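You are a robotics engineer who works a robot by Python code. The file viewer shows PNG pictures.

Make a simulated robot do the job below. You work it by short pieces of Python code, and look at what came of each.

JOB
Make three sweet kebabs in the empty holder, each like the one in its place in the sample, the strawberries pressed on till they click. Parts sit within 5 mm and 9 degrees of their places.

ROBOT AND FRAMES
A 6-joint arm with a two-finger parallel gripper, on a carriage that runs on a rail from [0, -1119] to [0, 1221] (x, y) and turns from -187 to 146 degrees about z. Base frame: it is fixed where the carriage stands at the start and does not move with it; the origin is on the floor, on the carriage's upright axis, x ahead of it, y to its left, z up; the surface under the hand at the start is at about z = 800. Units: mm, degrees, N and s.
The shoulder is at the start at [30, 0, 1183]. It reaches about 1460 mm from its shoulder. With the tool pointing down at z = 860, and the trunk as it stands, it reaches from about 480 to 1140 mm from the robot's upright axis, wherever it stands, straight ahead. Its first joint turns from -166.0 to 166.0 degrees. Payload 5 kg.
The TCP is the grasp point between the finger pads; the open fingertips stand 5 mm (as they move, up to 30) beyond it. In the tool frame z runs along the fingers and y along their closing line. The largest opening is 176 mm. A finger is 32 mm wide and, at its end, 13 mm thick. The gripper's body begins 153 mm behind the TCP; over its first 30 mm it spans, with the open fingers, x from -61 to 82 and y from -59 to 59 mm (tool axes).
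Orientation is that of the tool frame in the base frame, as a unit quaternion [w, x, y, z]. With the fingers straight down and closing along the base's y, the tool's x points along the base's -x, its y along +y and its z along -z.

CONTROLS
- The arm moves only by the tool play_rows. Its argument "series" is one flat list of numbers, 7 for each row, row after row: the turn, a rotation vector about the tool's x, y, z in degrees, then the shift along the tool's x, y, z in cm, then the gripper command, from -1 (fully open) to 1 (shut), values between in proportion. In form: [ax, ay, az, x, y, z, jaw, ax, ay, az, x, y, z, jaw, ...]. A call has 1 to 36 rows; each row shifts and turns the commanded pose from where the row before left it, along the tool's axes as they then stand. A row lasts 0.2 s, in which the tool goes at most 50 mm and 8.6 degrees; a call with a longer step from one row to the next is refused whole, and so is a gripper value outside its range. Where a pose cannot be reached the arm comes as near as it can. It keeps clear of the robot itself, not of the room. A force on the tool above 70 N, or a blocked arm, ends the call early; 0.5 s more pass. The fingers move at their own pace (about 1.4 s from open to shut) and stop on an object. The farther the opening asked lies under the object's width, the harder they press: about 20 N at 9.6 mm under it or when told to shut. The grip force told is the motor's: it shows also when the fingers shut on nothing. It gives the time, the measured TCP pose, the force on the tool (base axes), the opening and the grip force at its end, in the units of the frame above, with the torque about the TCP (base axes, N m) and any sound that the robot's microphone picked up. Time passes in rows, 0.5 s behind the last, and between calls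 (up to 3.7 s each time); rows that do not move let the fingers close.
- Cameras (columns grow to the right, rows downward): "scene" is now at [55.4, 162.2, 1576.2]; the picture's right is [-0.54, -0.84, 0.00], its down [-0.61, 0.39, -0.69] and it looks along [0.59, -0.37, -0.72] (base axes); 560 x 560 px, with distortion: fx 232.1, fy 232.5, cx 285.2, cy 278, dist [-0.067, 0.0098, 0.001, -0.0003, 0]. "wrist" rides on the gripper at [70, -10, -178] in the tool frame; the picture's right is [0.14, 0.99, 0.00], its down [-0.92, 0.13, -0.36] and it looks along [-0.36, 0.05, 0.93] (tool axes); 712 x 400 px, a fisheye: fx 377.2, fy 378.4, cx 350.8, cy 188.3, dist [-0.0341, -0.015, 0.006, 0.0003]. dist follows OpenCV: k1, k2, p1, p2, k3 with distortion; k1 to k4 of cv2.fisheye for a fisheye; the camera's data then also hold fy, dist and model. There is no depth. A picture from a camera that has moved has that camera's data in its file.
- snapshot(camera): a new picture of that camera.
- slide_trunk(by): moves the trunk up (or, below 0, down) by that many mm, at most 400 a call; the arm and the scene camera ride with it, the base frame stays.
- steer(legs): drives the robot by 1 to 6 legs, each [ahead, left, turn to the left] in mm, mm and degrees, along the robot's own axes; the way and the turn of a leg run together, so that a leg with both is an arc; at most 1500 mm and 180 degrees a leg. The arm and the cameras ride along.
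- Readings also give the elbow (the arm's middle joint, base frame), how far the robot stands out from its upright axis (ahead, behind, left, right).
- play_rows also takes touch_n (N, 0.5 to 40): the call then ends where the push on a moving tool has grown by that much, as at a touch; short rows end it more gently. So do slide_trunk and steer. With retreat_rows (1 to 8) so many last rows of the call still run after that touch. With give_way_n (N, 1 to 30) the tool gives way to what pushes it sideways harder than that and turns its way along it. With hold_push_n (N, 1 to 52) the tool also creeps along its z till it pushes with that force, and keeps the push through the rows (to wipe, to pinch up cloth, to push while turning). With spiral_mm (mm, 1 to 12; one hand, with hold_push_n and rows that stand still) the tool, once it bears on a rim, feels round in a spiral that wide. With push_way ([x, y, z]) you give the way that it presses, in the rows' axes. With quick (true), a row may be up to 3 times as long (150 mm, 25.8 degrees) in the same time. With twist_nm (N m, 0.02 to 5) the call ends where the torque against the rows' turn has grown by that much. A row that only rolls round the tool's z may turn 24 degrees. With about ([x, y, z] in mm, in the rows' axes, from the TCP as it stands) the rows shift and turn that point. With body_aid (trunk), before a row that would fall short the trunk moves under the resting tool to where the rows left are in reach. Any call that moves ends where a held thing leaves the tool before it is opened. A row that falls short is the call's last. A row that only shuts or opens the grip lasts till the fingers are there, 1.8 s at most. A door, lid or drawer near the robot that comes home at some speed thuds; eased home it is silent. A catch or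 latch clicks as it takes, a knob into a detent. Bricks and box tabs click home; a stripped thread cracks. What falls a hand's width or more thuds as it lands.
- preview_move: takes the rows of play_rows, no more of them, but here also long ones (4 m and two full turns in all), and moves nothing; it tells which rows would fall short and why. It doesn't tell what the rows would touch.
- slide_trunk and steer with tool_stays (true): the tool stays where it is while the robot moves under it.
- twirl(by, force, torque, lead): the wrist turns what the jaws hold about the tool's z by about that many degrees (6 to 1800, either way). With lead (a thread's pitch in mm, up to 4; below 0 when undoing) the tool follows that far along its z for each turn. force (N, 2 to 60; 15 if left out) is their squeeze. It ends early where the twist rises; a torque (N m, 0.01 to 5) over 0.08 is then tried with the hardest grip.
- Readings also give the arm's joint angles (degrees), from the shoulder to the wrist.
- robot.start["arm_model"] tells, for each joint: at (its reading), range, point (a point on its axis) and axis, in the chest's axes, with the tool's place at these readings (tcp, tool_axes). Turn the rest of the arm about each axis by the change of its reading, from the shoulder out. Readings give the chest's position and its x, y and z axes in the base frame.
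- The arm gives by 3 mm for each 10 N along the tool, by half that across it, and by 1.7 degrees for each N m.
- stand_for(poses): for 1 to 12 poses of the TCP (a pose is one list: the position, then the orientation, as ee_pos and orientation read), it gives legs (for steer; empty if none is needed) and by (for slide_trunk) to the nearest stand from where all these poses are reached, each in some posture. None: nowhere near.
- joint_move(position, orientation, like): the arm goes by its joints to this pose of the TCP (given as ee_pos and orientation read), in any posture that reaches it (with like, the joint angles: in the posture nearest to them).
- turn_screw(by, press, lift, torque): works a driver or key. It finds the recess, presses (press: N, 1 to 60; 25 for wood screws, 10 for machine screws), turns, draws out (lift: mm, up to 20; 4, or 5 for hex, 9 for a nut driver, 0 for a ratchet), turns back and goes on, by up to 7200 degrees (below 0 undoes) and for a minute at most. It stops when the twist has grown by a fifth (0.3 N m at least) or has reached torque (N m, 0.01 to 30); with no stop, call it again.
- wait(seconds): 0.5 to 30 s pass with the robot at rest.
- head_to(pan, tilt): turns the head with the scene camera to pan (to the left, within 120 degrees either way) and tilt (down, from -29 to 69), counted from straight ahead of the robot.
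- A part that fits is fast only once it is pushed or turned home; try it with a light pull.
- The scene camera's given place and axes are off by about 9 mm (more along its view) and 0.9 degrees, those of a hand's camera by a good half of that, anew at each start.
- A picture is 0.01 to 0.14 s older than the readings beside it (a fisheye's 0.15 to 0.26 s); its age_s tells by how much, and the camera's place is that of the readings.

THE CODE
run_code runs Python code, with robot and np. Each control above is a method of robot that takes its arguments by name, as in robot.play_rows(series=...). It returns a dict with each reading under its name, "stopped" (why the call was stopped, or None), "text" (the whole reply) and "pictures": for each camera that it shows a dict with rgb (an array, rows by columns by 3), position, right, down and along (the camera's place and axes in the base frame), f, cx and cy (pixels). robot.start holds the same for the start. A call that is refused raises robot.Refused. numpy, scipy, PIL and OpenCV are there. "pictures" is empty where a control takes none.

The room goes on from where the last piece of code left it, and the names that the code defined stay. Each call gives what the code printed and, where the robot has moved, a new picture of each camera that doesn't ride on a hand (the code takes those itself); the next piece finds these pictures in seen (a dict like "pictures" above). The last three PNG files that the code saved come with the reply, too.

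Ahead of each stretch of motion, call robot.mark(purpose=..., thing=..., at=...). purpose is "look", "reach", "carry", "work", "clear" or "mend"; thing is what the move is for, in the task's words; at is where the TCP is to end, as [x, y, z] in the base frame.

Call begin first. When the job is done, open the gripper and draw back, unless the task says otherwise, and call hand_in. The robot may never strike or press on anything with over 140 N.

Request:
begin()

```text
The code runs in /workdir/runs/start0.
time_s: 0.0
ee_pos: [805.3, -109.8, 1060.3]
orientation: [0.0, 0.0, 1.0, 0.0]
contact_force: [0.3, -0.1, -0.9]
ft_torque: [0.0, 0.03, 0.0]
width: 176.2
finger_force: 0.0
joint angles: [8.0, 35.3, 0.0, 98.7, 0.0, 46.1, -8.0]
elbow: [436.7, -56.1, 1687.4]
trunk travel left (down, up): [-150.0, 200.0]
robot x, y, heading: [-3.1, -1.0, -0.3]
stands out: [866.0, 247.0, 1451.0, 1349.0]
chest position: [0.2, 0.3, 1182.2]
chest axes: [[1.0, 0.0, 0.0], [0.0, 1.0, 0.0], [0.0, 0.0, 1.0]]
head pan, tilt: [-32.4, 46.1]
at 0 s; pictures: scene
```

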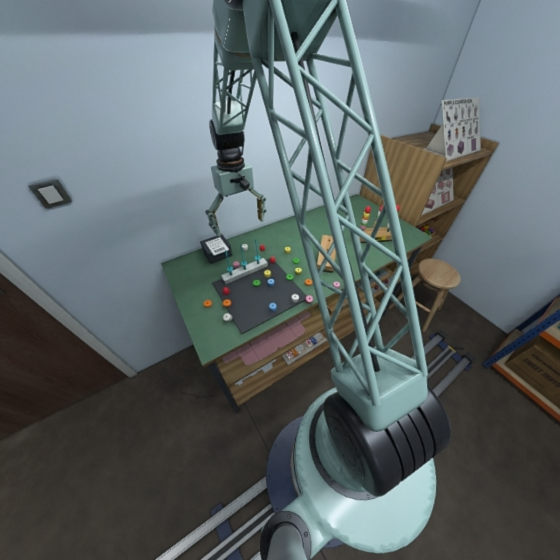

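```python
import numpy as np, cv2
from PIL import Image
print(robot.start.keys())
for k,v in robot.start.items():
    if k!='pictures': print(k, v)
s=robot.snapshot(camera='scene'); w=robot.snapshot(camera='wrist')
print(s.keys())
for r in (s,w):
    for c,p in r['pictures'].items():
        print(c,{k:v for k,v in p.items() if k!='rgb'})
S0=s['pictures']['scene']; W0=w['pictures']['wrist']
Image.fromarray(S0['rgb'][170:370,150:450]).resize((1500,1000),Image.LANCZOS).save('s0.png')
Image.fromarray(W0['rgb']).resize((1424,800),Image.LANCZOS).save('w0.png')
```

```text
dict_keys(['stopped', 'text', 'time_s', 'ee_pos', 'orientation', 'contact_force', 'ft_torque', 'width', 'finger_force', 'joint angles', 'elbow', 'trunk travel left (down, up)', 'robot x, y, heading', 'stands out', 'chest position', 'chest axes', 'head pan, tilt', 'pictures', 'arm_model'])
stopped None
text time_s: 0.0
ee_pos: [805.3, -109.8, 1060.3]
orientation: [0.0, 0.0, 1.0, 0.0]
contact_force: [0.3, -0.1, -0.9]
ft_torque: [0.0, 0.03, 0.0]
width: 176.2
finger_force: 0.0
joint angles: [8.0, 35.3, 0.0, 98.7, 0.0, 46.1, -8.0]
elbow: [436.7, -56.1, 1687.4]
trunk travel left (down, up): [-150.0, 200.0]
robot x, y, heading: [-3.1, -1.0, -0.3]
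stands out: [866.0, 247.0, 1451.0, 1349.0]
chest position: [0.2, 0.3, 1182.2]
chest axes: [[1.0, 0.0, 0.0], [0.0, 1.0, 0.0], [0.0, 0.0, 1.0]]
head pan, tilt: [-32.4, 46.1]
time_s 0.0
ee_pos [805.3, -109.8, 1060.3]
orientation [0.0, 0.0, 1.0, 0.0]
contact_force [0.3, -0.1, -0.9]
ft_torque [0.0, 0.03, 0.0]
width 176.2
finger_force 0.0
joint angles [8.0, 35.3, 0.0, 98.7, 0.0, 46.1, -8.0]
elbow [436.7, -56.1, 1687.4]
trunk travel left (down, up) [-150.0, 200.0]
robot x, y, heading [-3.1, -1.0, -0.3]
stands out [866.0, 247.0, 1451.0, 1349.0]
chest position [0.2, 0.3, 1182.2]
chest axes [[1.0, 0.0, 0.0], [0.0, 1.0, 0.0], [0.0, 0.0, 1.0]]
head pan, tilt [-32.4, 46.1]
arm_model {'at': [8.02, 35.26, 0.0, 98.65, -0.01, 46.08, -8.02], 'range': [[-164.0, 164.0], [-84.0, 118.0], [0.0, 0.0], [2.0, 147.0], [-164.0, 164.0], [-115.0, 115.0], [-172.0, 172.0]], 'point': [[30.0, 0.0, -178.0], [30.0, 0.0, 0.0], [141.4, -15.7, 159.1], [437.8, -57.5, 504.4], [576.1, -77.0, 432.4], [804.2, -109.1, 210.5], [804.2, -109.1, 140.5]], 'axis': [[0.0, 0.0, -1.0], [0.1395, 0.9902, 0.0], [0.0, 0.0, 0.0], [0.1395, 0.9902, 0.0], [0.7133, -0.1005, -0.6936], [0.1395, 0.9902, -0.0001], [0.0, -0.0001, -1.0]], 'slides': [False, False, False, False, False, False, False], 'tcp': [804.2, -109.1, -122.5], 'tool_axes': [[-1.0, -0.0001, 0.0], [-0.0001, 1.0, -0.0001], [0.0, -0.0001, -1.0]]}
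dict_keys(['stopped', 'text', 'taken', 'pictures'])
scene {'position': array([  55.4,  162.2, 1576.2]), 'right': array([-0.5355, -0.8446,  0.    ]), 'down': array([-0.6089,  0.3861, -0.6929]), 'along': array([ 0.5852, -0.371 , -0.721 ]), 'f': 232.1, 'cx': 285.2, 'cy': 278.0, 'fy': 232.5, 'dist': array([-0.067 ,  0.0098,  0.001 , -0.0003,  0.    ]), 'model': 'radial', 'age_s': 0.133}
wrist {'position': array([ 736.3, -120. , 1237.6]), 'right': array([-1.382e-01,  9.904e-01, -9.000e-04]), 'down': array([0.9233, 0.1291, 0.3617]), 'along': array([ 0.3583,  0.0492, -0.9323]), 'f': 377.2, 'cx': 350.8, 'cy': 188.3, 'fy': 378.4, 'dist': array([-0.0341, -0.015 ,  0.006 ,  0.0003]), 'model': 'fisheye', 'age_s': 0.22}
at 0 s; pictures: s0.png, w0.png
```

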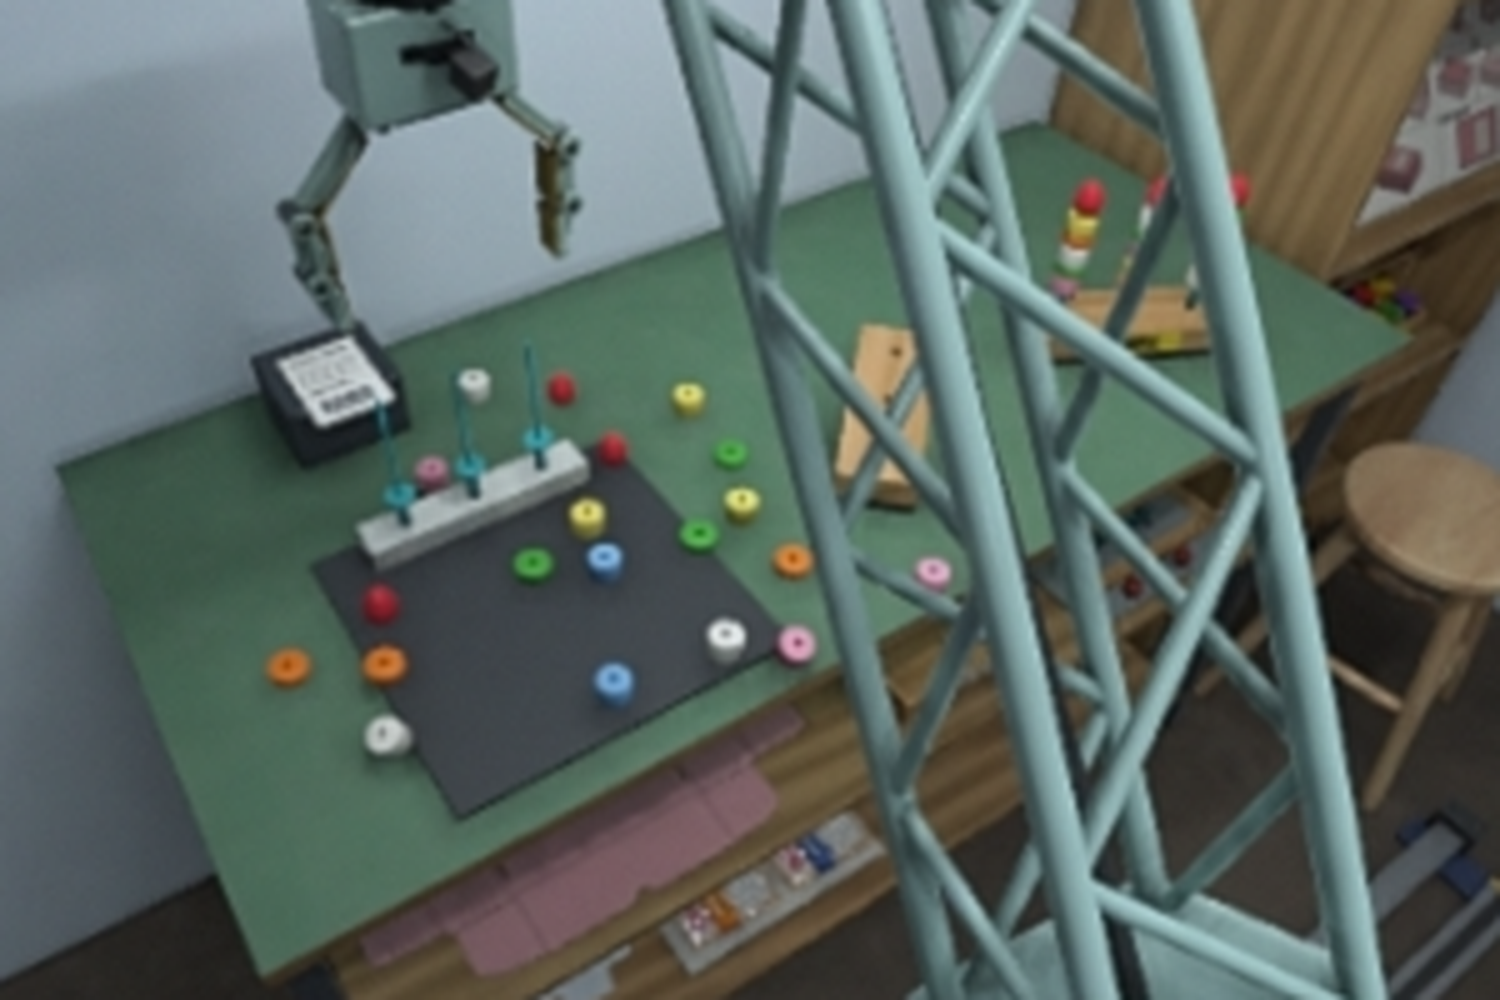

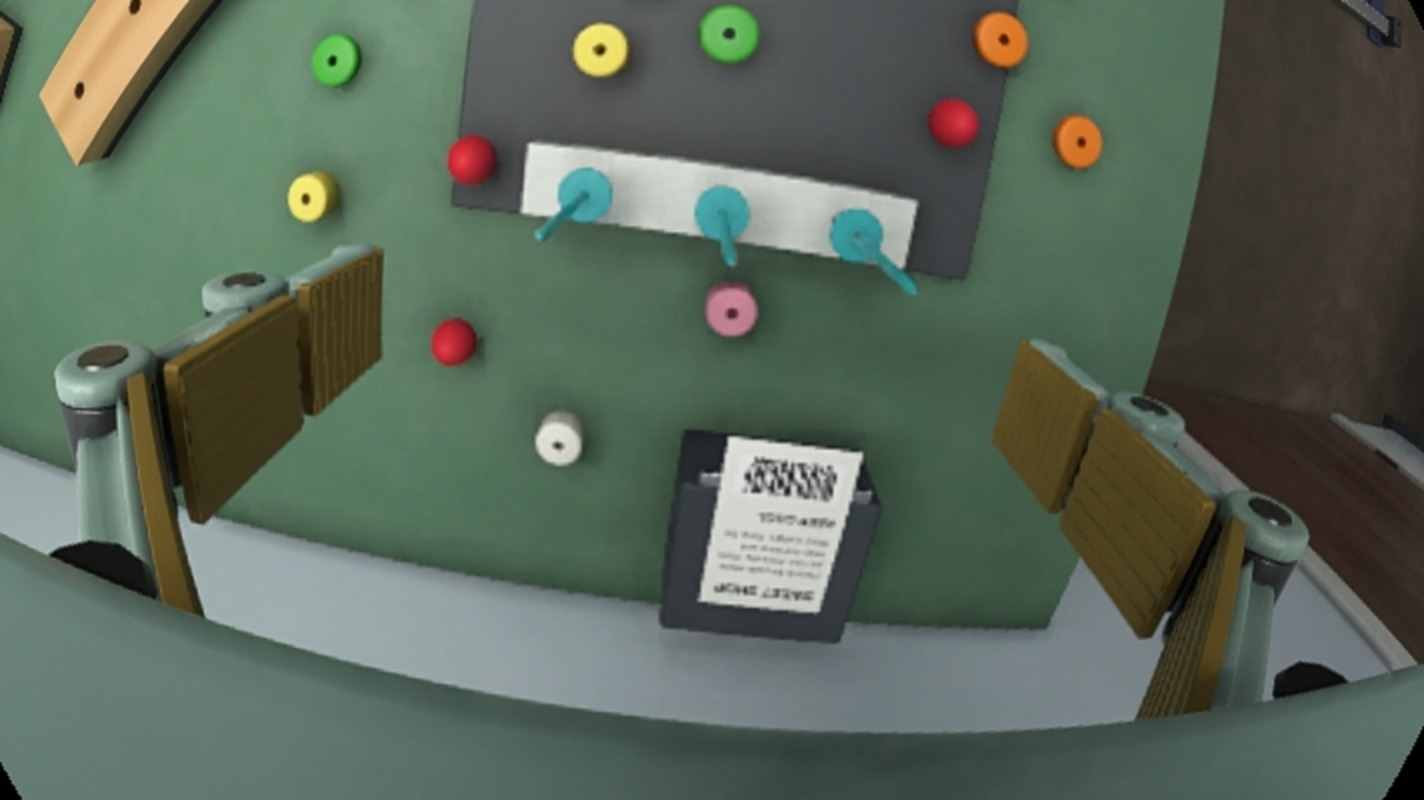

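```python
from scipy.spatial.transform import Rotation as Rot
def ray(p,u,v):
    K=np.array([[p['f'],0,p['cx']],[0,p['fy'],p['cy']],[0,0,1.]])
    pt=np.array([[[u,v]]],float)
    if p['model']=='fisheye':
        n=cv2.fisheye.undistortPoints(pt,K,np.array(p['dist'],float))[0,0]
    else:
        n=cv2.undistortPointsIter(pt,K,np.array(p['dist'],float),None,None,(3,100,1e-9))[0,0]
    d=n[0]*np.array(p['right'])+n[1]*np.array(p['down'])+np.array(p['along'])
    return np.array(p['position'],float),d/np.linalg.norm(d)
def onz(p,u,v,z):
    o,d=ray(p,u,v); return o+d*(z-o[2])/d[2]
def proj(p,X):
    X=np.atleast_2d(np.array(X,float))-np.array(p['position'])
    c=np.stack([X@p['right'],X@p['down'],X@p['along']],1)
    if p['model']=='fisheye':
        r=np.hypot(c[:,0],c[:,1]); th=np.arctan2(r,c[:,2]); k=p['dist']
        td=th*(1+k[0]*th**2+k[1]*th**4+k[2]*th**6+k[3]*th**8)
        s=td/np.maximum(r,1e-9)
        return np.stack([p['f']*c[:,0]*s+p['cx'],p['fy']*c[:,1]*s+p['cy']],1)
    K=np.array([[p['f'],0,p['cx']],[0,p['fy'],p['cy']],[0,0,1.]])
    return cv2.projectPoints(c,np.zeros(3),np.zeros(3),K,np.array(p['dist'],float))[0][:,0]
def tri(obs):
    A=np.zeros((3,3));b=np.zeros(3)
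    for p,u,v in obs:
        o,d=ray(p,u,v);M=np.eye(3)-np.outer(d,d);A+=M;b+=M@o
    X=np.linalg.solve(A,b)
    return X,[np.round(proj(p,X)[0]-[u,v],1) for p,u,v in obs]
np.set_printoptions(precision=1,suppress=True,linewidth=160)
sc=lambda x,y:((x+.5)/5-.5+150,(y+.5)/5-.5+170)
wc=lambda x,y:((x+.5)/2-.5,(y+.5)/2-.5)
pairs={'yellowA':((588,513),(600,49)),'greenA':((533,562),(729,33)),'orangeA':((384,661),(1003,39)),'orangeB':((288,665),(1081,142)),
'redA':((381,603),(954,123)),'redB':((612,449),(472,160)),'redC':((562,388),(454,342)),'pink':((431,467),(731,313)),'white':((474,381),(558,445)),
'yellowB':((688,395),(306,199)),'greenB':((731,452),(332,61)),'disc1':((400,496),(856,235)),'disc2':((470,467),(722,212)),'disc3':((538,440),(586,195)),
'tip3':((528,345),(541,236)),'tip1':((380,400),(912,290)),'hole':((896,352),(79,90)),'hole2':((889,398),(134,6))}
for k,(a,b) in pairs.items():
    print(k,*tri([(S0,*sc(*a)),(W0,*wc(*b))]))
for k,(a,z) in {'hold_near':((876,470),835),'sample_l':((1055,340),830),'sample_r':((1210,335),830),'sample_lb':((1060,295),830),'tab1':((60,465),800),'tab2':((265,975),800),'tab3':((1410,340),800),'tab4':((1045,125),800),'pinkR':((933,570),815),'pink2':((797,640),815),'white':((386,733),820)}.items():
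    print(k,onz(S0,*sc(*a),z))
Image.fromarray(S0['rgb'][190:260,340:420]).resize((1280,1120),Image.BICUBIC).save('s0.png')
```

```text
yellowA [ 718.5 -169.7  848.3] [array([ 1.3, -0.4]), array([5.3, 2.2])]
greenA [ 701.5 -105.3  835.7] [array([ 1.5, -0.2]), array([5.5, 3. ])]
orangeA [671.9  47.  829.5] [array([1.7, 0.2]), array([4.7, 3.8])]
orangeB [718.6 115.1 818.2] [array([1.7, 0.4]), array([4.2, 4. ])]
redA [728.   25.1 832.8] [array([1.8, 0.2]), array([5.3, 4.3])]
redB [ 782.3 -231.2  848.1] [array([ 1.1, -0.5]), array([5.2, 1.6])]
redC [ 884.6 -234.1  851.1] [array([ 1.3, -0.4]), array([5.5, 1.9])]
pink [854.2 -80.2 839.9] [array([2. , 0.1]), array([6.8, 4.9])]
white [ 944.9 -168.7  845.6] [array([ 1.9, -0.1]), array([7., 4.])]
yellowB [ 808.3 -331.6  853.1] [array([ 0.8, -0.6]), array([4.1, 0.3])]
greenB [ 729.3 -329.1  837.9] [array([ 0.7, -0.5]), array([3.4, 0.4])]
disc1 [794.7 -29.  876.2] [array([1.8, 0.3]), array([6.3, 5.1])]
disc2 [792.3 -96.  881. ] [array([ 1.8, -0. ]), array([7.2, 4.5])]
disc3 [ 790.7 -161.8  884.6] [array([ 1.5, -0.3]), array([6.5, 3. ])]
tip3 [ 790.2 -161.6  990.8] [array([ 1.4, -0.4]), array([8.5, 3.6])]
tip1 [795.  -29.9 981.8] [array([1.7, 0.5]), array([7.1, 6.6])]
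hole [ 735.9 -529.9  869.2] [array([ 0. , -0.1]), array([ 0.3, -0.1])]
hole2 [ 685.2 -479.4  867.1] [array([ 0.1, -0.2]), array([ 0.7, -0.1])]
hold_near [ 636.4 -427.6  835. ]
sample_l [ 698.4 -729.1  830. ]
sample_r [ 614.3 -884.3  830. ]
sample_lb [ 757.  -796.7  830. ]
tab1 [1111.6  232.7  800. ]
tab2 [488.4 225.9 800. ]
tab3 [  506.1 -1124.6   800. ]
tab4 [ 1108.5 -1136.7   800. ]
pinkR [ 522.2 -403.2  815. ]
pink2 [ 523. -253.  815.]
white [616.7  77.5 820. ]
at 0 s; pictures: s0.png
```

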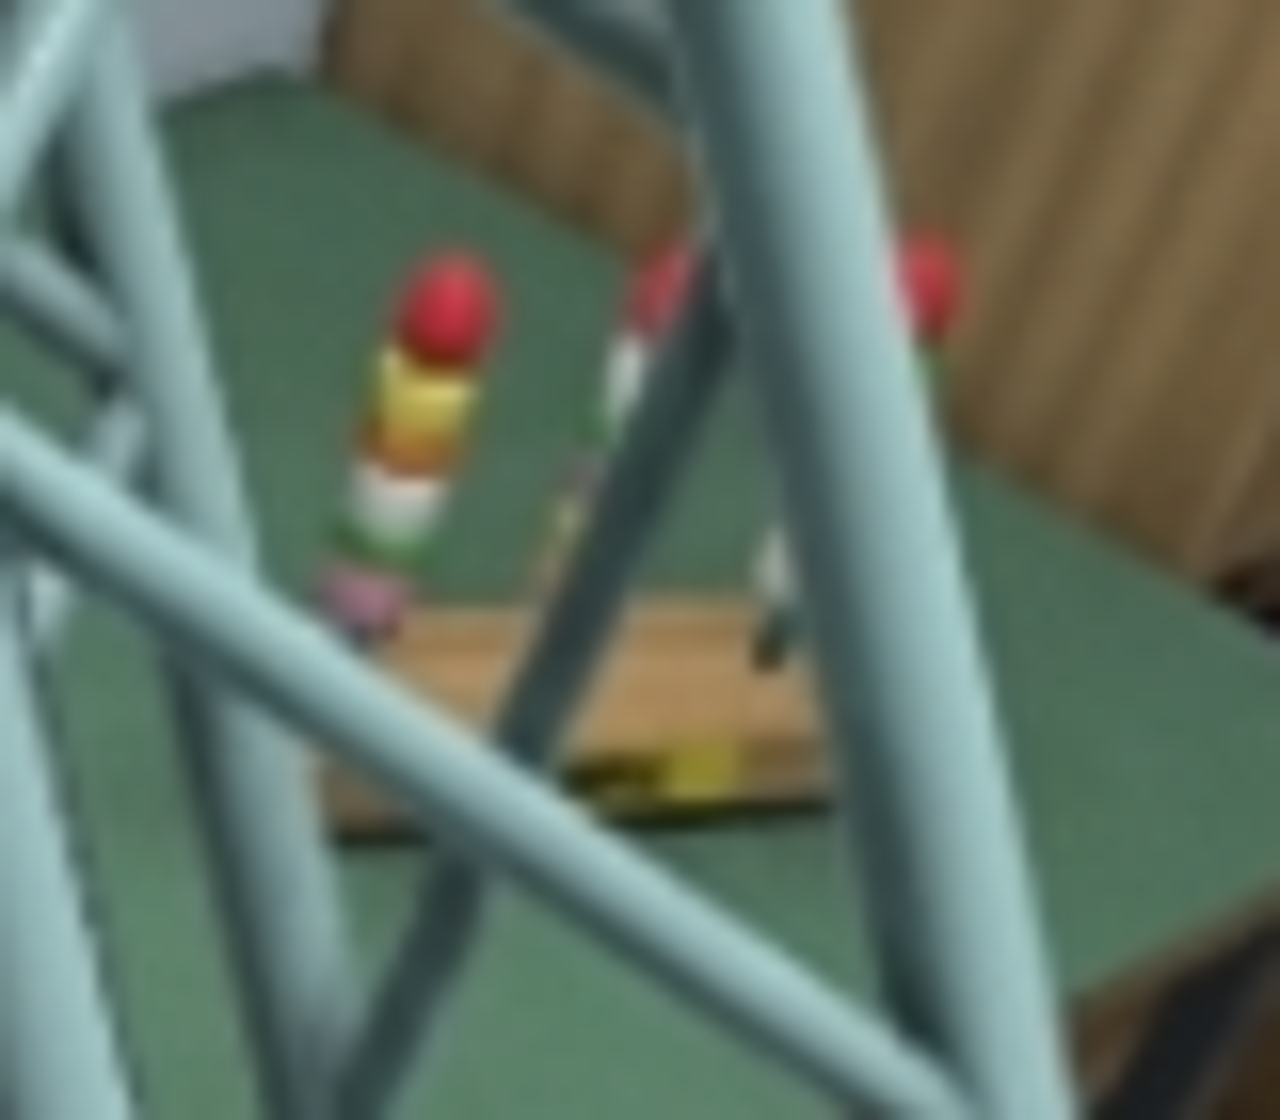

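```python
import pickle, time
from scipy.spatial.transform import Slerp
def q2R(q): return Rot.from_quat([q[1],q[2],q[3],q[0]])
def R2q(R):
    q=R.as_quat(); return [q[3],q[0],q[1],q[2]]
RD=q2R([0,0,1,0])
def ori(yaw,tilt=0):
    # yaw about base z; tilt>0 swings the fingers forward (away from the camera side)
    return Rot.from_euler('z',yaw,degrees=True)*Rot.from_euler('y',-tilt,degrees=True)*RD
ST={'r':robot.start,'jaw':-1.0}
LOG=[]; VIEWS=[]
def cur(): return np.array(ST['r']['ee_pos'],float), q2R(ST['r']['orientation'])
def rows_from(poses,jaws,start=None):
    p,R=start if start is not None else cur(); out=[]
    for (pn,Rn),j in zip(poses,jaws):
        rv=(R.inv()*Rn).as_rotvec(degrees=True); sh=R.inv().apply(np.array(pn)-p)/10
        out+= [*map(float,rv),*map(float,sh),float(j)]; p,R=np.array(pn,float),Rn
    return out
def path(pts,R1,v=42,w=7.0,blend=40,start=None,rot_span=(0,1),nmin=2):
    """rounded polyline from the present pose through pts; eased at both ends"""
    p0,R0=start if start is not None else cur()
    P=[p0]+[np.array(x,float) for x in pts]; dense=[P[0]]
    for i in range(1,len(P)-1):
        a,b,c=P[i-1],P[i],P[i+1]; la,lc=np.linalg.norm(a-b),np.linalg.norm(c-b)
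        bl=blend[i-1] if hasattr(blend,'__len__') else blend
        ra=min(bl,la*(0.95 if i==1 else .5)); rc=min(bl,lc*(0.95 if i==len(P)-2 else .5))
        s,e=b+(a-b)/la*ra,b+(c-b)/lc*rc
        for t in np.linspace(0,1,20): dense.append((1-t)**2*s+2*t*(1-t)*b+t*t*e)
    dense.append(P[-1]); D=np.array(dense); s=np.r_[0,np.cumsum(np.linalg.norm(np.diff(D,axis=0),axis=1))]; L=s[-1]
    ang=(R0.inv()*R1).magnitude()*180/np.pi; sl=Slerp([0,1],Rot.concatenate([R0,R1]))
    for n in range(nmin,200):
        k=np.arange(n); sp=np.minimum(1,np.minimum((k+1)/2.6,(n-k)/3.2)); f=np.cumsum(sp)/sp.sum()
        g=np.clip((f-rot_span[0])/(rot_span[1]-rot_span[0]),0,1)
        if L*sp.max()/sp.sum()<=v and ang*np.diff(np.r_[0,g]).max()<=w: break
    return [(np.array([np.interp(x*L,s,D[:,i]) for i in range(3)]),sl(min(1,y))) for x,y in zip(f,g)]
def show(r):
    p=np.array(r['ee_pos']); R=q2R(r['orientation']); z=R.apply([0,0,1]); y=R.apply([0,1,0])
    print('t=%.1f'%r['time_s'],'pos',p,'yaw %.2f'%np.degrees(np.arctan2(-y[0],y[1])),'lean(%.2f,%.2f)'%tuple(np.degrees(z[:2])),'F',r['contact_force'],'T',r['ft_torque'],'w',r['width'],'ff',r['finger_force'],'stopped:',r['stopped'])
    known=('time_s','ee_pos','orientation','contact_force','ft_torque','width','finger_force','joint angles','elbow','trunk travel','robot x','stands out','chest ','head pan')
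    for l in r['text'].split('\n'):
        if l and not l.startswith(known): print('   |',l)
def play(poses,jaws,start=None,**kw):
    if not hasattr(jaws,'__len__'): jaws=[jaws]*len(poses)
    r=robot.play_rows(series=rows_from(poses,jaws,start),**kw)
    ST['r']=r; ST['jaw']=jaws[-1]; ST['aim']=poses[-1]; LOG.append({k:v for k,v in r.items() if k!='pictures'}); show(r); return r
def snap(name,save=True,scale=2):
    p=robot.snapshot(camera='wrist')['pictures']['wrist']; p=dict(p)
    p['tcp'],p['R']=cur(); p['name']=name; p['w']=ST['r']['width']; VIEWS.append(p)
    if save: Image.fromarray(p['rgb']).resize((712*scale,400*scale),Image.LANCZOS).save(name+'.png')
    return p
W0=dict(W0); W0['tcp'],W0['R']=cur(); W0['name']='w0'; W0['w']=176.2; VIEWS.append(W0)
a=path([[620,-250,1065]],ori(-15)); print(len(a))
b=path([[610,-640,1040]],ori(-50,24),start=a[-1]); print(len(b))
print(robot.preview_move(series=rows_from(a+b,[-1]*len(a+b)))['text'])
```

```text
8
12
every row is in reach
at 0 s; pictures: scene
```

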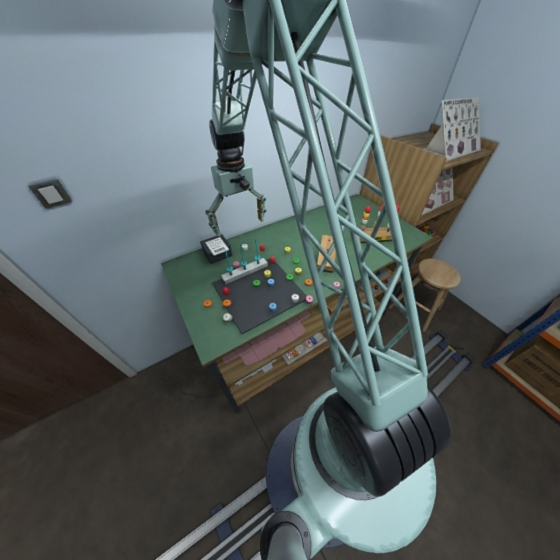

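```python
robot.mark(purpose='look',thing='the sample kebabs and the empty holder',at=[610,-640,1040])
play(a,-1); W1=snap('w1')
print(W1['position'],W1['tcp'])
```

```text
t=2.0 pos [ 620.6 -248.7 1065.4] yaw -15.17 lean(0.40,0.41) F [-0.1, 0.0, 0.7] T [0.05, 0.04, 0.02] w 176.2 ff 0.0 stopped: None
   | joints allow a turn about the tool's z of: [180.0, -160.0]
[ 550.2 -243.6 1241.1] [ 620.6 -248.7 1065.4]
at 2 s; pictures: scene, w1.png
```

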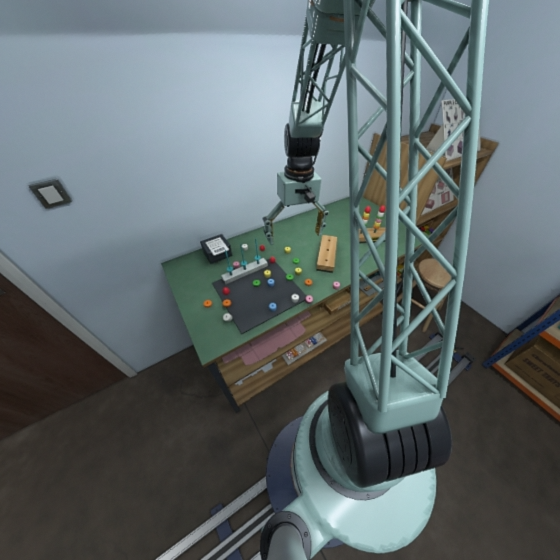

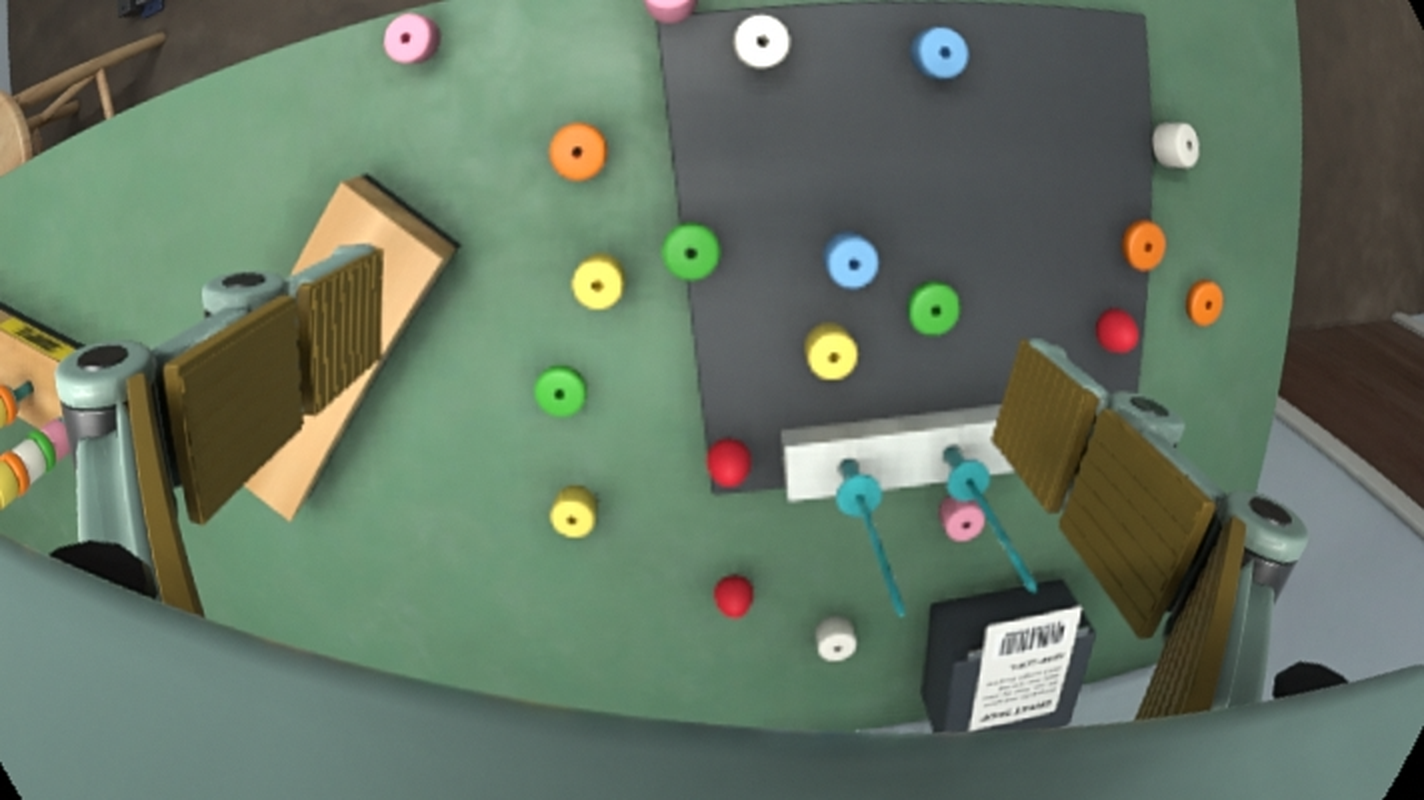

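```python
for p in VIEWS:
    print(p['R'].inv().apply(p['position']-p['tcp']), np.round(p['R'].inv().apply([p['right'],p['down'],p['along']]),4).tolist())
S1=seen['scene']
a=path([[630,-470,1045]],ori(-40,6)); play(a,-1); W2=snap('w2')
p=W2;print(p['R'].inv().apply(p['position']-p['tcp']), np.round(p['R'].inv().apply([p['right'],p['down'],p['along']]),4).tolist())
```

```text
[  69.   -10.2 -177.3] [[0.1382, 0.9904, 0.0009], [-0.9233, 0.1291, -0.3617], [-0.3583, 0.0492, 0.9323]]
[  68.4  -12.  -176.1] [[0.138, 0.9904, -0.0009], [-0.9233, 0.1283, -0.3622], [-0.3586, 0.0509, 0.9321]]
t=4.1 pos [ 627.4 -470.  1045.6] yaw -40.08 lean(4.20,-3.85) F [0.5, -0.4, -0.2] T [0.05, 0.0, 0.0] w 176.2 ff 0.0 stopped: None
   | joints allow a turn about the tool's z of: [170.0, -170.0]
[  67.2   -8.  -176.7] [[0.1412, 0.99, -0.0002], [-0.923, 0.1315, -0.3614], [-0.3578, 0.0512, 0.9325]]
at 4 s; pictures: scene, w2.png
```

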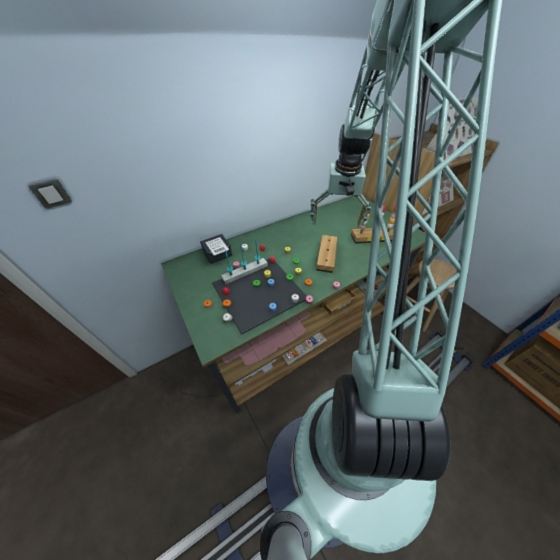

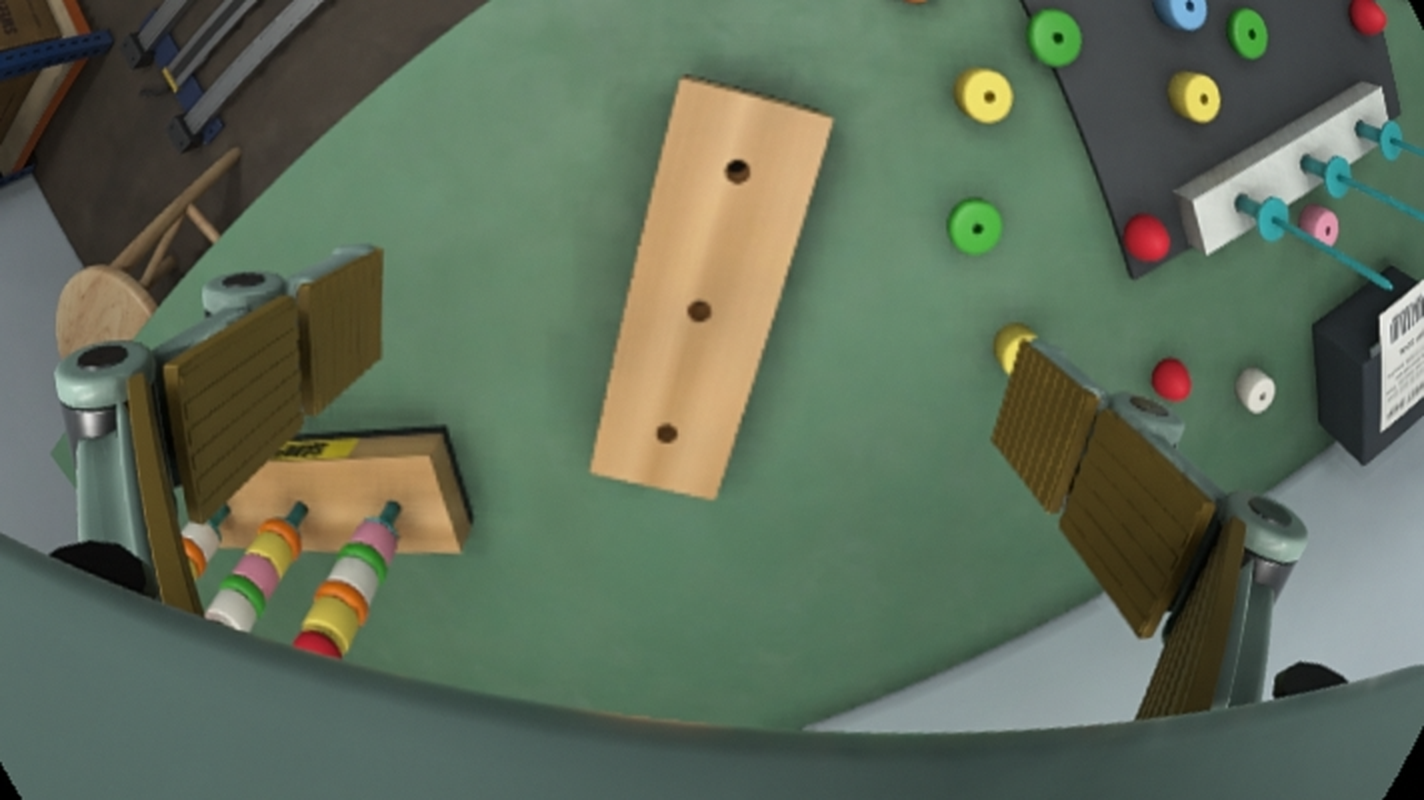

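```python
W2b=snap('w2b',save=False); print(W2['position'],W2b['position'],np.round(W2['along'],4).tolist(),np.round(W2b['along'],4).tolist())
print(robot.snapshot(camera='wrist')['text'])
S2=seen['scene']
for nm,(u,v,z) in {'s1':(390,510,835),'s2':(300,510,835),'s3':(222,515,835),'h1':(737,171,835),'h2':(699,311,835),'h3':(667,433,835)}.items(): print(nm,onz(W2,*wc(u,v),z))
```

```text
[ 558.1 -421.2 1214.8] [ 558.1 -421.2 1214.8] [0.3739, -0.2525, -0.8925] [0.3739, -0.2525, -0.8925]
taken
s1 [ 691.9 -764.   835. ]
s2 [ 656.3 -833.8  835. ]
s3 [ 623.6 -911.5  835. ]
h1 [ 627.3 -451.6  835. ]
h2 [ 682.4 -508.9  835. ]
h3 [ 737.6 -565.7  835. ]
at 4 s; pictures: none, as the robot has not moved
```

```python
CT=np.array([69.3,-10.1,-177.3]); CR=W0['R'].inv().apply([W0['right'],W0['down'],W0['along']])
def fake(tcp,R):
    p=dict(W0); p['position']=np.array(tcp)+R.apply(CT); p['right'],p['down'],p['along']=R.apply(CR); return p
for tcp,R in [([600,-720,1050],ori(-45,15)),([590,-730,1050],ori(-48,14)),([600,-690,1030],ori(-55,30)),([580,-760,1050],ori(-40,16))]:
    p=fake(tcp,R); print(p['position'])
    print((2*proj(p,[[692,-764,835],[692,-764,1000],[624,-911,835],[624,-911,1000],[600,-478,815],[655,-535,815],[711,-592,815]])).round().tolist())
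```

```text
[ 513.1 -647.4 1203.3]
[[754.0, 298.0], [761.0, 513.0], [491.0, 345.0], [404.0, 549.0], [1086.0, -106.0], [1055.0, 23.0], [1018.0, 154.0]]
[ 508.8 -654.9 1205.3]
[[787.0, 306.0], [810.0, 518.0], [525.0, 364.0], [449.0, 571.0], [1093.0, -111.0], [1070.0, 19.0], [1041.0, 150.0]]
[ 506.5 -574.  1148.9]
[[763.0, 237.0], [756.0, 507.0], [517.0, 307.0], [449.0, 546.0], [1075.0, -237.0], [1057.0, -86.0], [1032.0, 59.0]]
[ 485.  -693.5 1201.3]
[[818.0, 288.0], [853.0, 504.0], [541.0, 314.0], [464.0, 524.0], [1173.0, -66.0], [1131.0, 52.0], [1082.0, 172.0]]
at 4 s; pictures: none, as the robot has not moved
```

```python
robot.mark(purpose='look',thing='the sample kebabs',at=[590,-725,1055])
a=path([[590,-725,1055]],ori(-45,13)); play(a,-1); W3=snap('w3')
Image.fromarray(W3['rgb'][110:330,170:450]).resize((1400,1100),Image.BICUBIC).save('w3z.png')
```

```text
t=6.3 pos [ 592.2 -726.3 1057.5] yaw -44.62 lean(9.16,-9.17) F [-0.6, -0.7, -0.5] T [-0.05, 0.03, 0.04] w 176.2 ff 0.0 stopped: None
   | joints allow a turn about the tool's z of: [180.0, -160.0]
at 6 s; pictures: scene, w3.png, w3z.png
```

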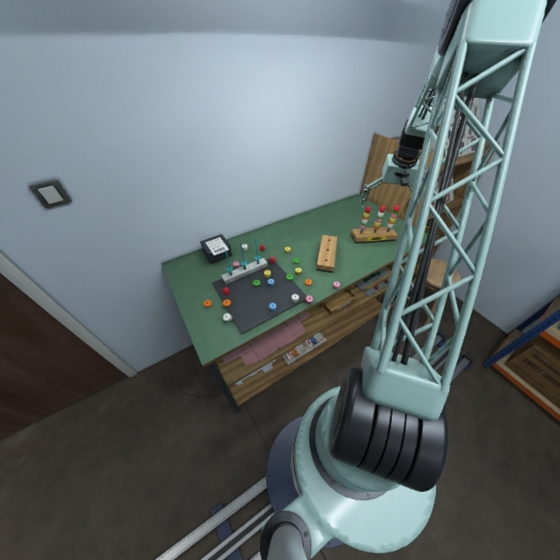

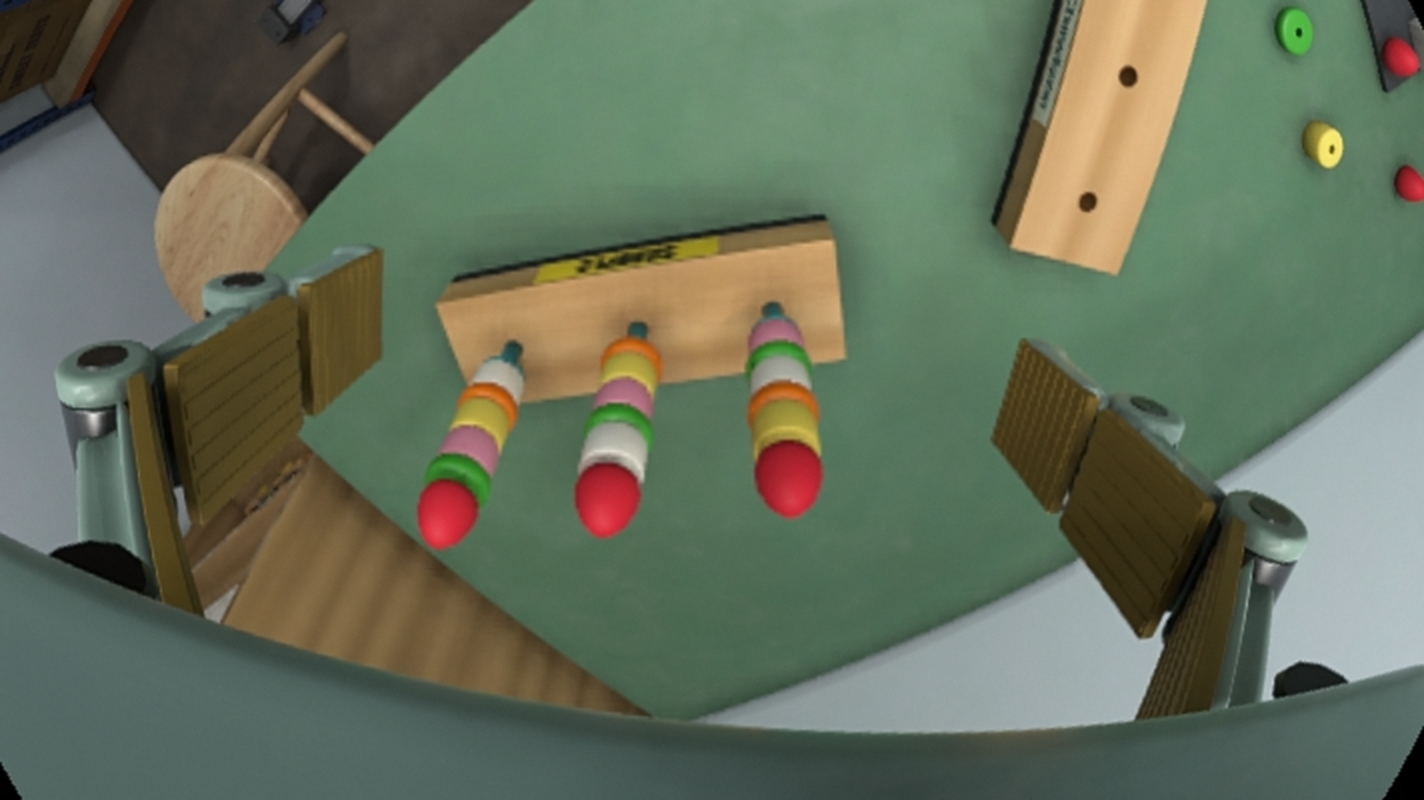

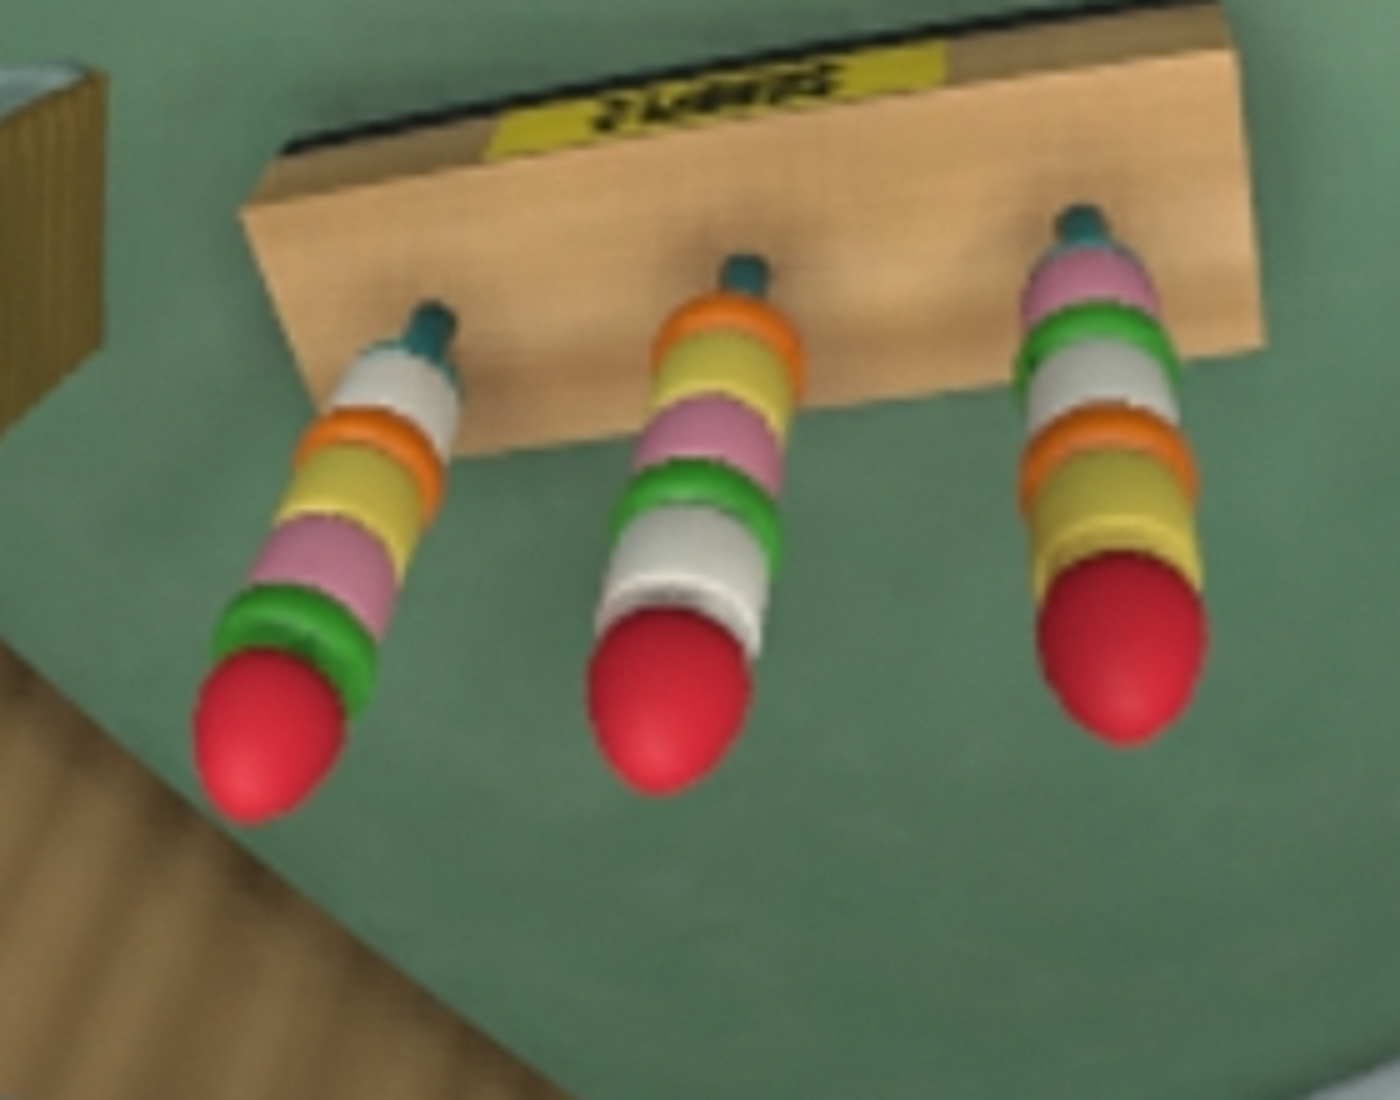

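```python
from scipy import ndimage as ndi
from scipy.optimize import least_squares
def hole(p,u,v,r=5.0):
    """centre of a dark dot near (u,v)"""
    g=p['rgb'].astype(float).max(2); k=6
    for it in range(3):
        xs=np.arange(-r-1.5,r+1.5+1e-6,1/k); X,Y=np.meshgrid(xs+u,xs+v); G=ndi.map_coordinates(g,[Y,X],order=1,mode='nearest')
        d=np.hypot(X-u,Y-v); ring=np.median(G[(d>r)&(d<r+1.5)]); lo=np.percentile(G[d<r],6)
        w=np.clip((ring-G-0.25*(ring-lo))/(0.45*(ring-lo)),0,1)*(d<r+.5)
        u,v=(w*X).sum()/w.sum(),(w*Y).sum()/w.sum()
    return u,v
H={'w0':dict(yellowA=(600,49),greenA=(729,33),orangeA=(1003,39),orangeB=(1081,142),pinkA=(731,313),whiteA=(558,445),yellowB=(306,199),greenB=(332,61),h3=(79,90)),
'w1':dict(pinkC=(405,38),whiteB=(762,41),blue1=(945,52),whiteC=(1189,145),orangeC=(577,152),greenC=(690,253),blue2=(854,264),yellowC=(597,286),greenA=(935,311),yellowA=(833,357),orangeA=(1148,247),orangeB=(1208,304),greenB=(559,394),yellowB=(572,520),pinkA=(966,524),whiteA=(837,648)),
'w2':dict(h1=(737,171),h2=(699,311),h3=(667,433),yellowC=(989,97),greenC=(1057,38),greenB=(977,229),yellowA=(1203,99),greenA=(1251,34),pinkA=(1327,230),whiteA=(1262,396)),
'w3':dict(h2=(1128,76),h3=(1087,202),greenB=(1299,32),yellowB=(1332,149))}
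V={p['name']:p for p in VIEWS}
OBS={}
for n,d in H.items():
    for k,xy in d.items():
        OBS[n,k]=hole(V[n],*wc(*xy),r=7.5 if k[0]=='h' else 4.2)
C={'w0':dict(mat1=(452,206),mat2=(966,279),st1=(527,141),st2=(917,201),st3=(521,213),hc3=(40,96),hc4=(78,164)),
'w1':dict(mat1=(712,493),st1=(783,446),st3=(788,501),hc4=(290,520),hc1=(342,183),hc2=(446,256)),
'w2':dict(hc1=(683,78),hc2=(833,120),hc3=(591,472),hc4=(716,499),mat1=(1133,278),sc1=(430,456),sc2=(461,553),st1=(1190,199),st3=(1207,254),st2=(1381,88)),
'w3':dict(hc3=(1010,248),hc4=(1118,274),sc1=(832,236),sc2=(846,358),mat1=(1387,91))}
for n,d in C.items():
    for k,xy in d.items(): OBS[n,k]=wc(*xy)
def mosaic(items,fn,half=12,sc_=8,cols=8):
    tiles=[]
    for p,uv,lab in items:
        n=2*half*sc_; xs=(np.arange(n)-n/2+.5)/sc_
        X,Y=np.meshgrid(xs+uv[0],xs+uv[1]); t=cv2.remap(p['rgb'],X.astype('f4'),Y.astype('f4'),cv2.INTER_CUBIC).copy()
        cv2.drawMarker(t,(n//2,n//2),(255,0,255),cv2.MARKER_CROSS,14,1); cv2.putText(t,lab,(2,12),0,.45,(255,255,0),1); tiles.append(t)
    while len(tiles)%cols: tiles.append(tiles[0]*0)
    Image.fromarray(np.vstack([np.hstack(tiles[i:i+cols]) for i in range(0,len(tiles),cols)])).save(fn)
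mosaic([(V[n],uv,n+k) for (n,k),uv in OBS.items()],'m.png',half=10,cols=10)
names=sorted({k for n,k in OBS})
for k in names:
    o=[(V[n],*uv) for (n,kk),uv in OBS.items() if kk==k]
    if len(o)>1: print(k,*tri(o))
```

```text
greenA [ 697.5 -112.   814.3] [array([-0.9,  0. ]), array([1.4, 3.1]), array([-1.8, -2.8])]
greenB [ 728.1 -351.8  806. ] [array([-0.5,  0.2]), array([1.9, 5. ]), array([-3.1, -1. ]), array([-0.5, -3.3])]
greenC [ 644.  -257.9  822.2] [array([0.4, 3.9]), array([-1.9, -3.6])]
h2 [ 685.8 -510.5  829.3] [array([0.4, 1.2]), array([-0.5, -1.2])]
h3 [ 737.6 -568.1  835.3] [array([0. , 1.1]), array([-1.4,  0.8]), array([ 0.5, -1.9])]
hc1 [ 567.  -448.4  844.3] [array([0.7, 4. ]), array([-2.5, -4. ])]
hc2 [ 622.9 -395.8  837.1] [array([0.5, 4.9]), array([-2.6, -4.9])]
hc3 [ 737.7 -623.7  834.1] [array([-0. ,  0.9]), array([-1.,  1.]), array([ 0.3, -2. ])]
hc4 [ 790.  -568.7  834.9] [array([-0.7, -0.5]), array([2.4, 5.1]), array([-3.2, -1. ]), array([-0.8, -3.6])]
mat1 [ 815.2 -263.5  799.3] [array([-0.7, -0.6]), array([2.2, 4.1]), array([-2.3, -0.6]), array([-0.5, -2.2])]
orangeA [665.9  48.8 808.4] [array([-0.4,  0.1]), array([ 0.3, -0.2])]
orangeB [714.7 116.6 800.8] [array([-0.6,  0.1]), array([ 0.5, -0.2])]
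pinkA [856.5 -87.7 816.4] [array([-1.2, -0.2]), array([1.8, 2.2]), array([-1.5, -1.9])]
sc1 [ 676.2 -709.3  830.8] [array([0.2, 0.4]), array([-0.2, -0.4])]
sc2 [ 746.7 -743.8  834. ] [array([0.2, 0.6]), array([-0.3, -0.7])]
st1 [ 770.  -214.3  825.2] [array([-1.1, -0.4]), array([2.1, 2.8]), array([-2. , -2.2])]
st2 [774.9   4.5 828.8] [array([-1.6,  1.8]), array([ 0.2, -1.8])]
st3 [ 810.5 -213.8  825.6] [array([-1.1, -0.8]), array([2.4, 2.8]), array([-2.2, -1.9])]
whiteA [ 956.  -183.5  816.2] [array([-1.3, -0.7]), array([2.3, 2.3]), array([-1.8, -1.7])]
yellowA [ 715.6 -179.8  826.1] [array([-0.9, -0.3]), array([1.9, 3.3]), array([-2.1, -2.7])]
yellowB [ 814.3 -360.5  815.7] [array([-1. , -0.5]), array([1.4, 3.6]), array([-1.7, -2.9])]
yellowC [ 654.4 -313.5  827.8] [array([0.4, 3.9]), array([-2. , -3.8])]
at 6 s; pictures: m.png
```

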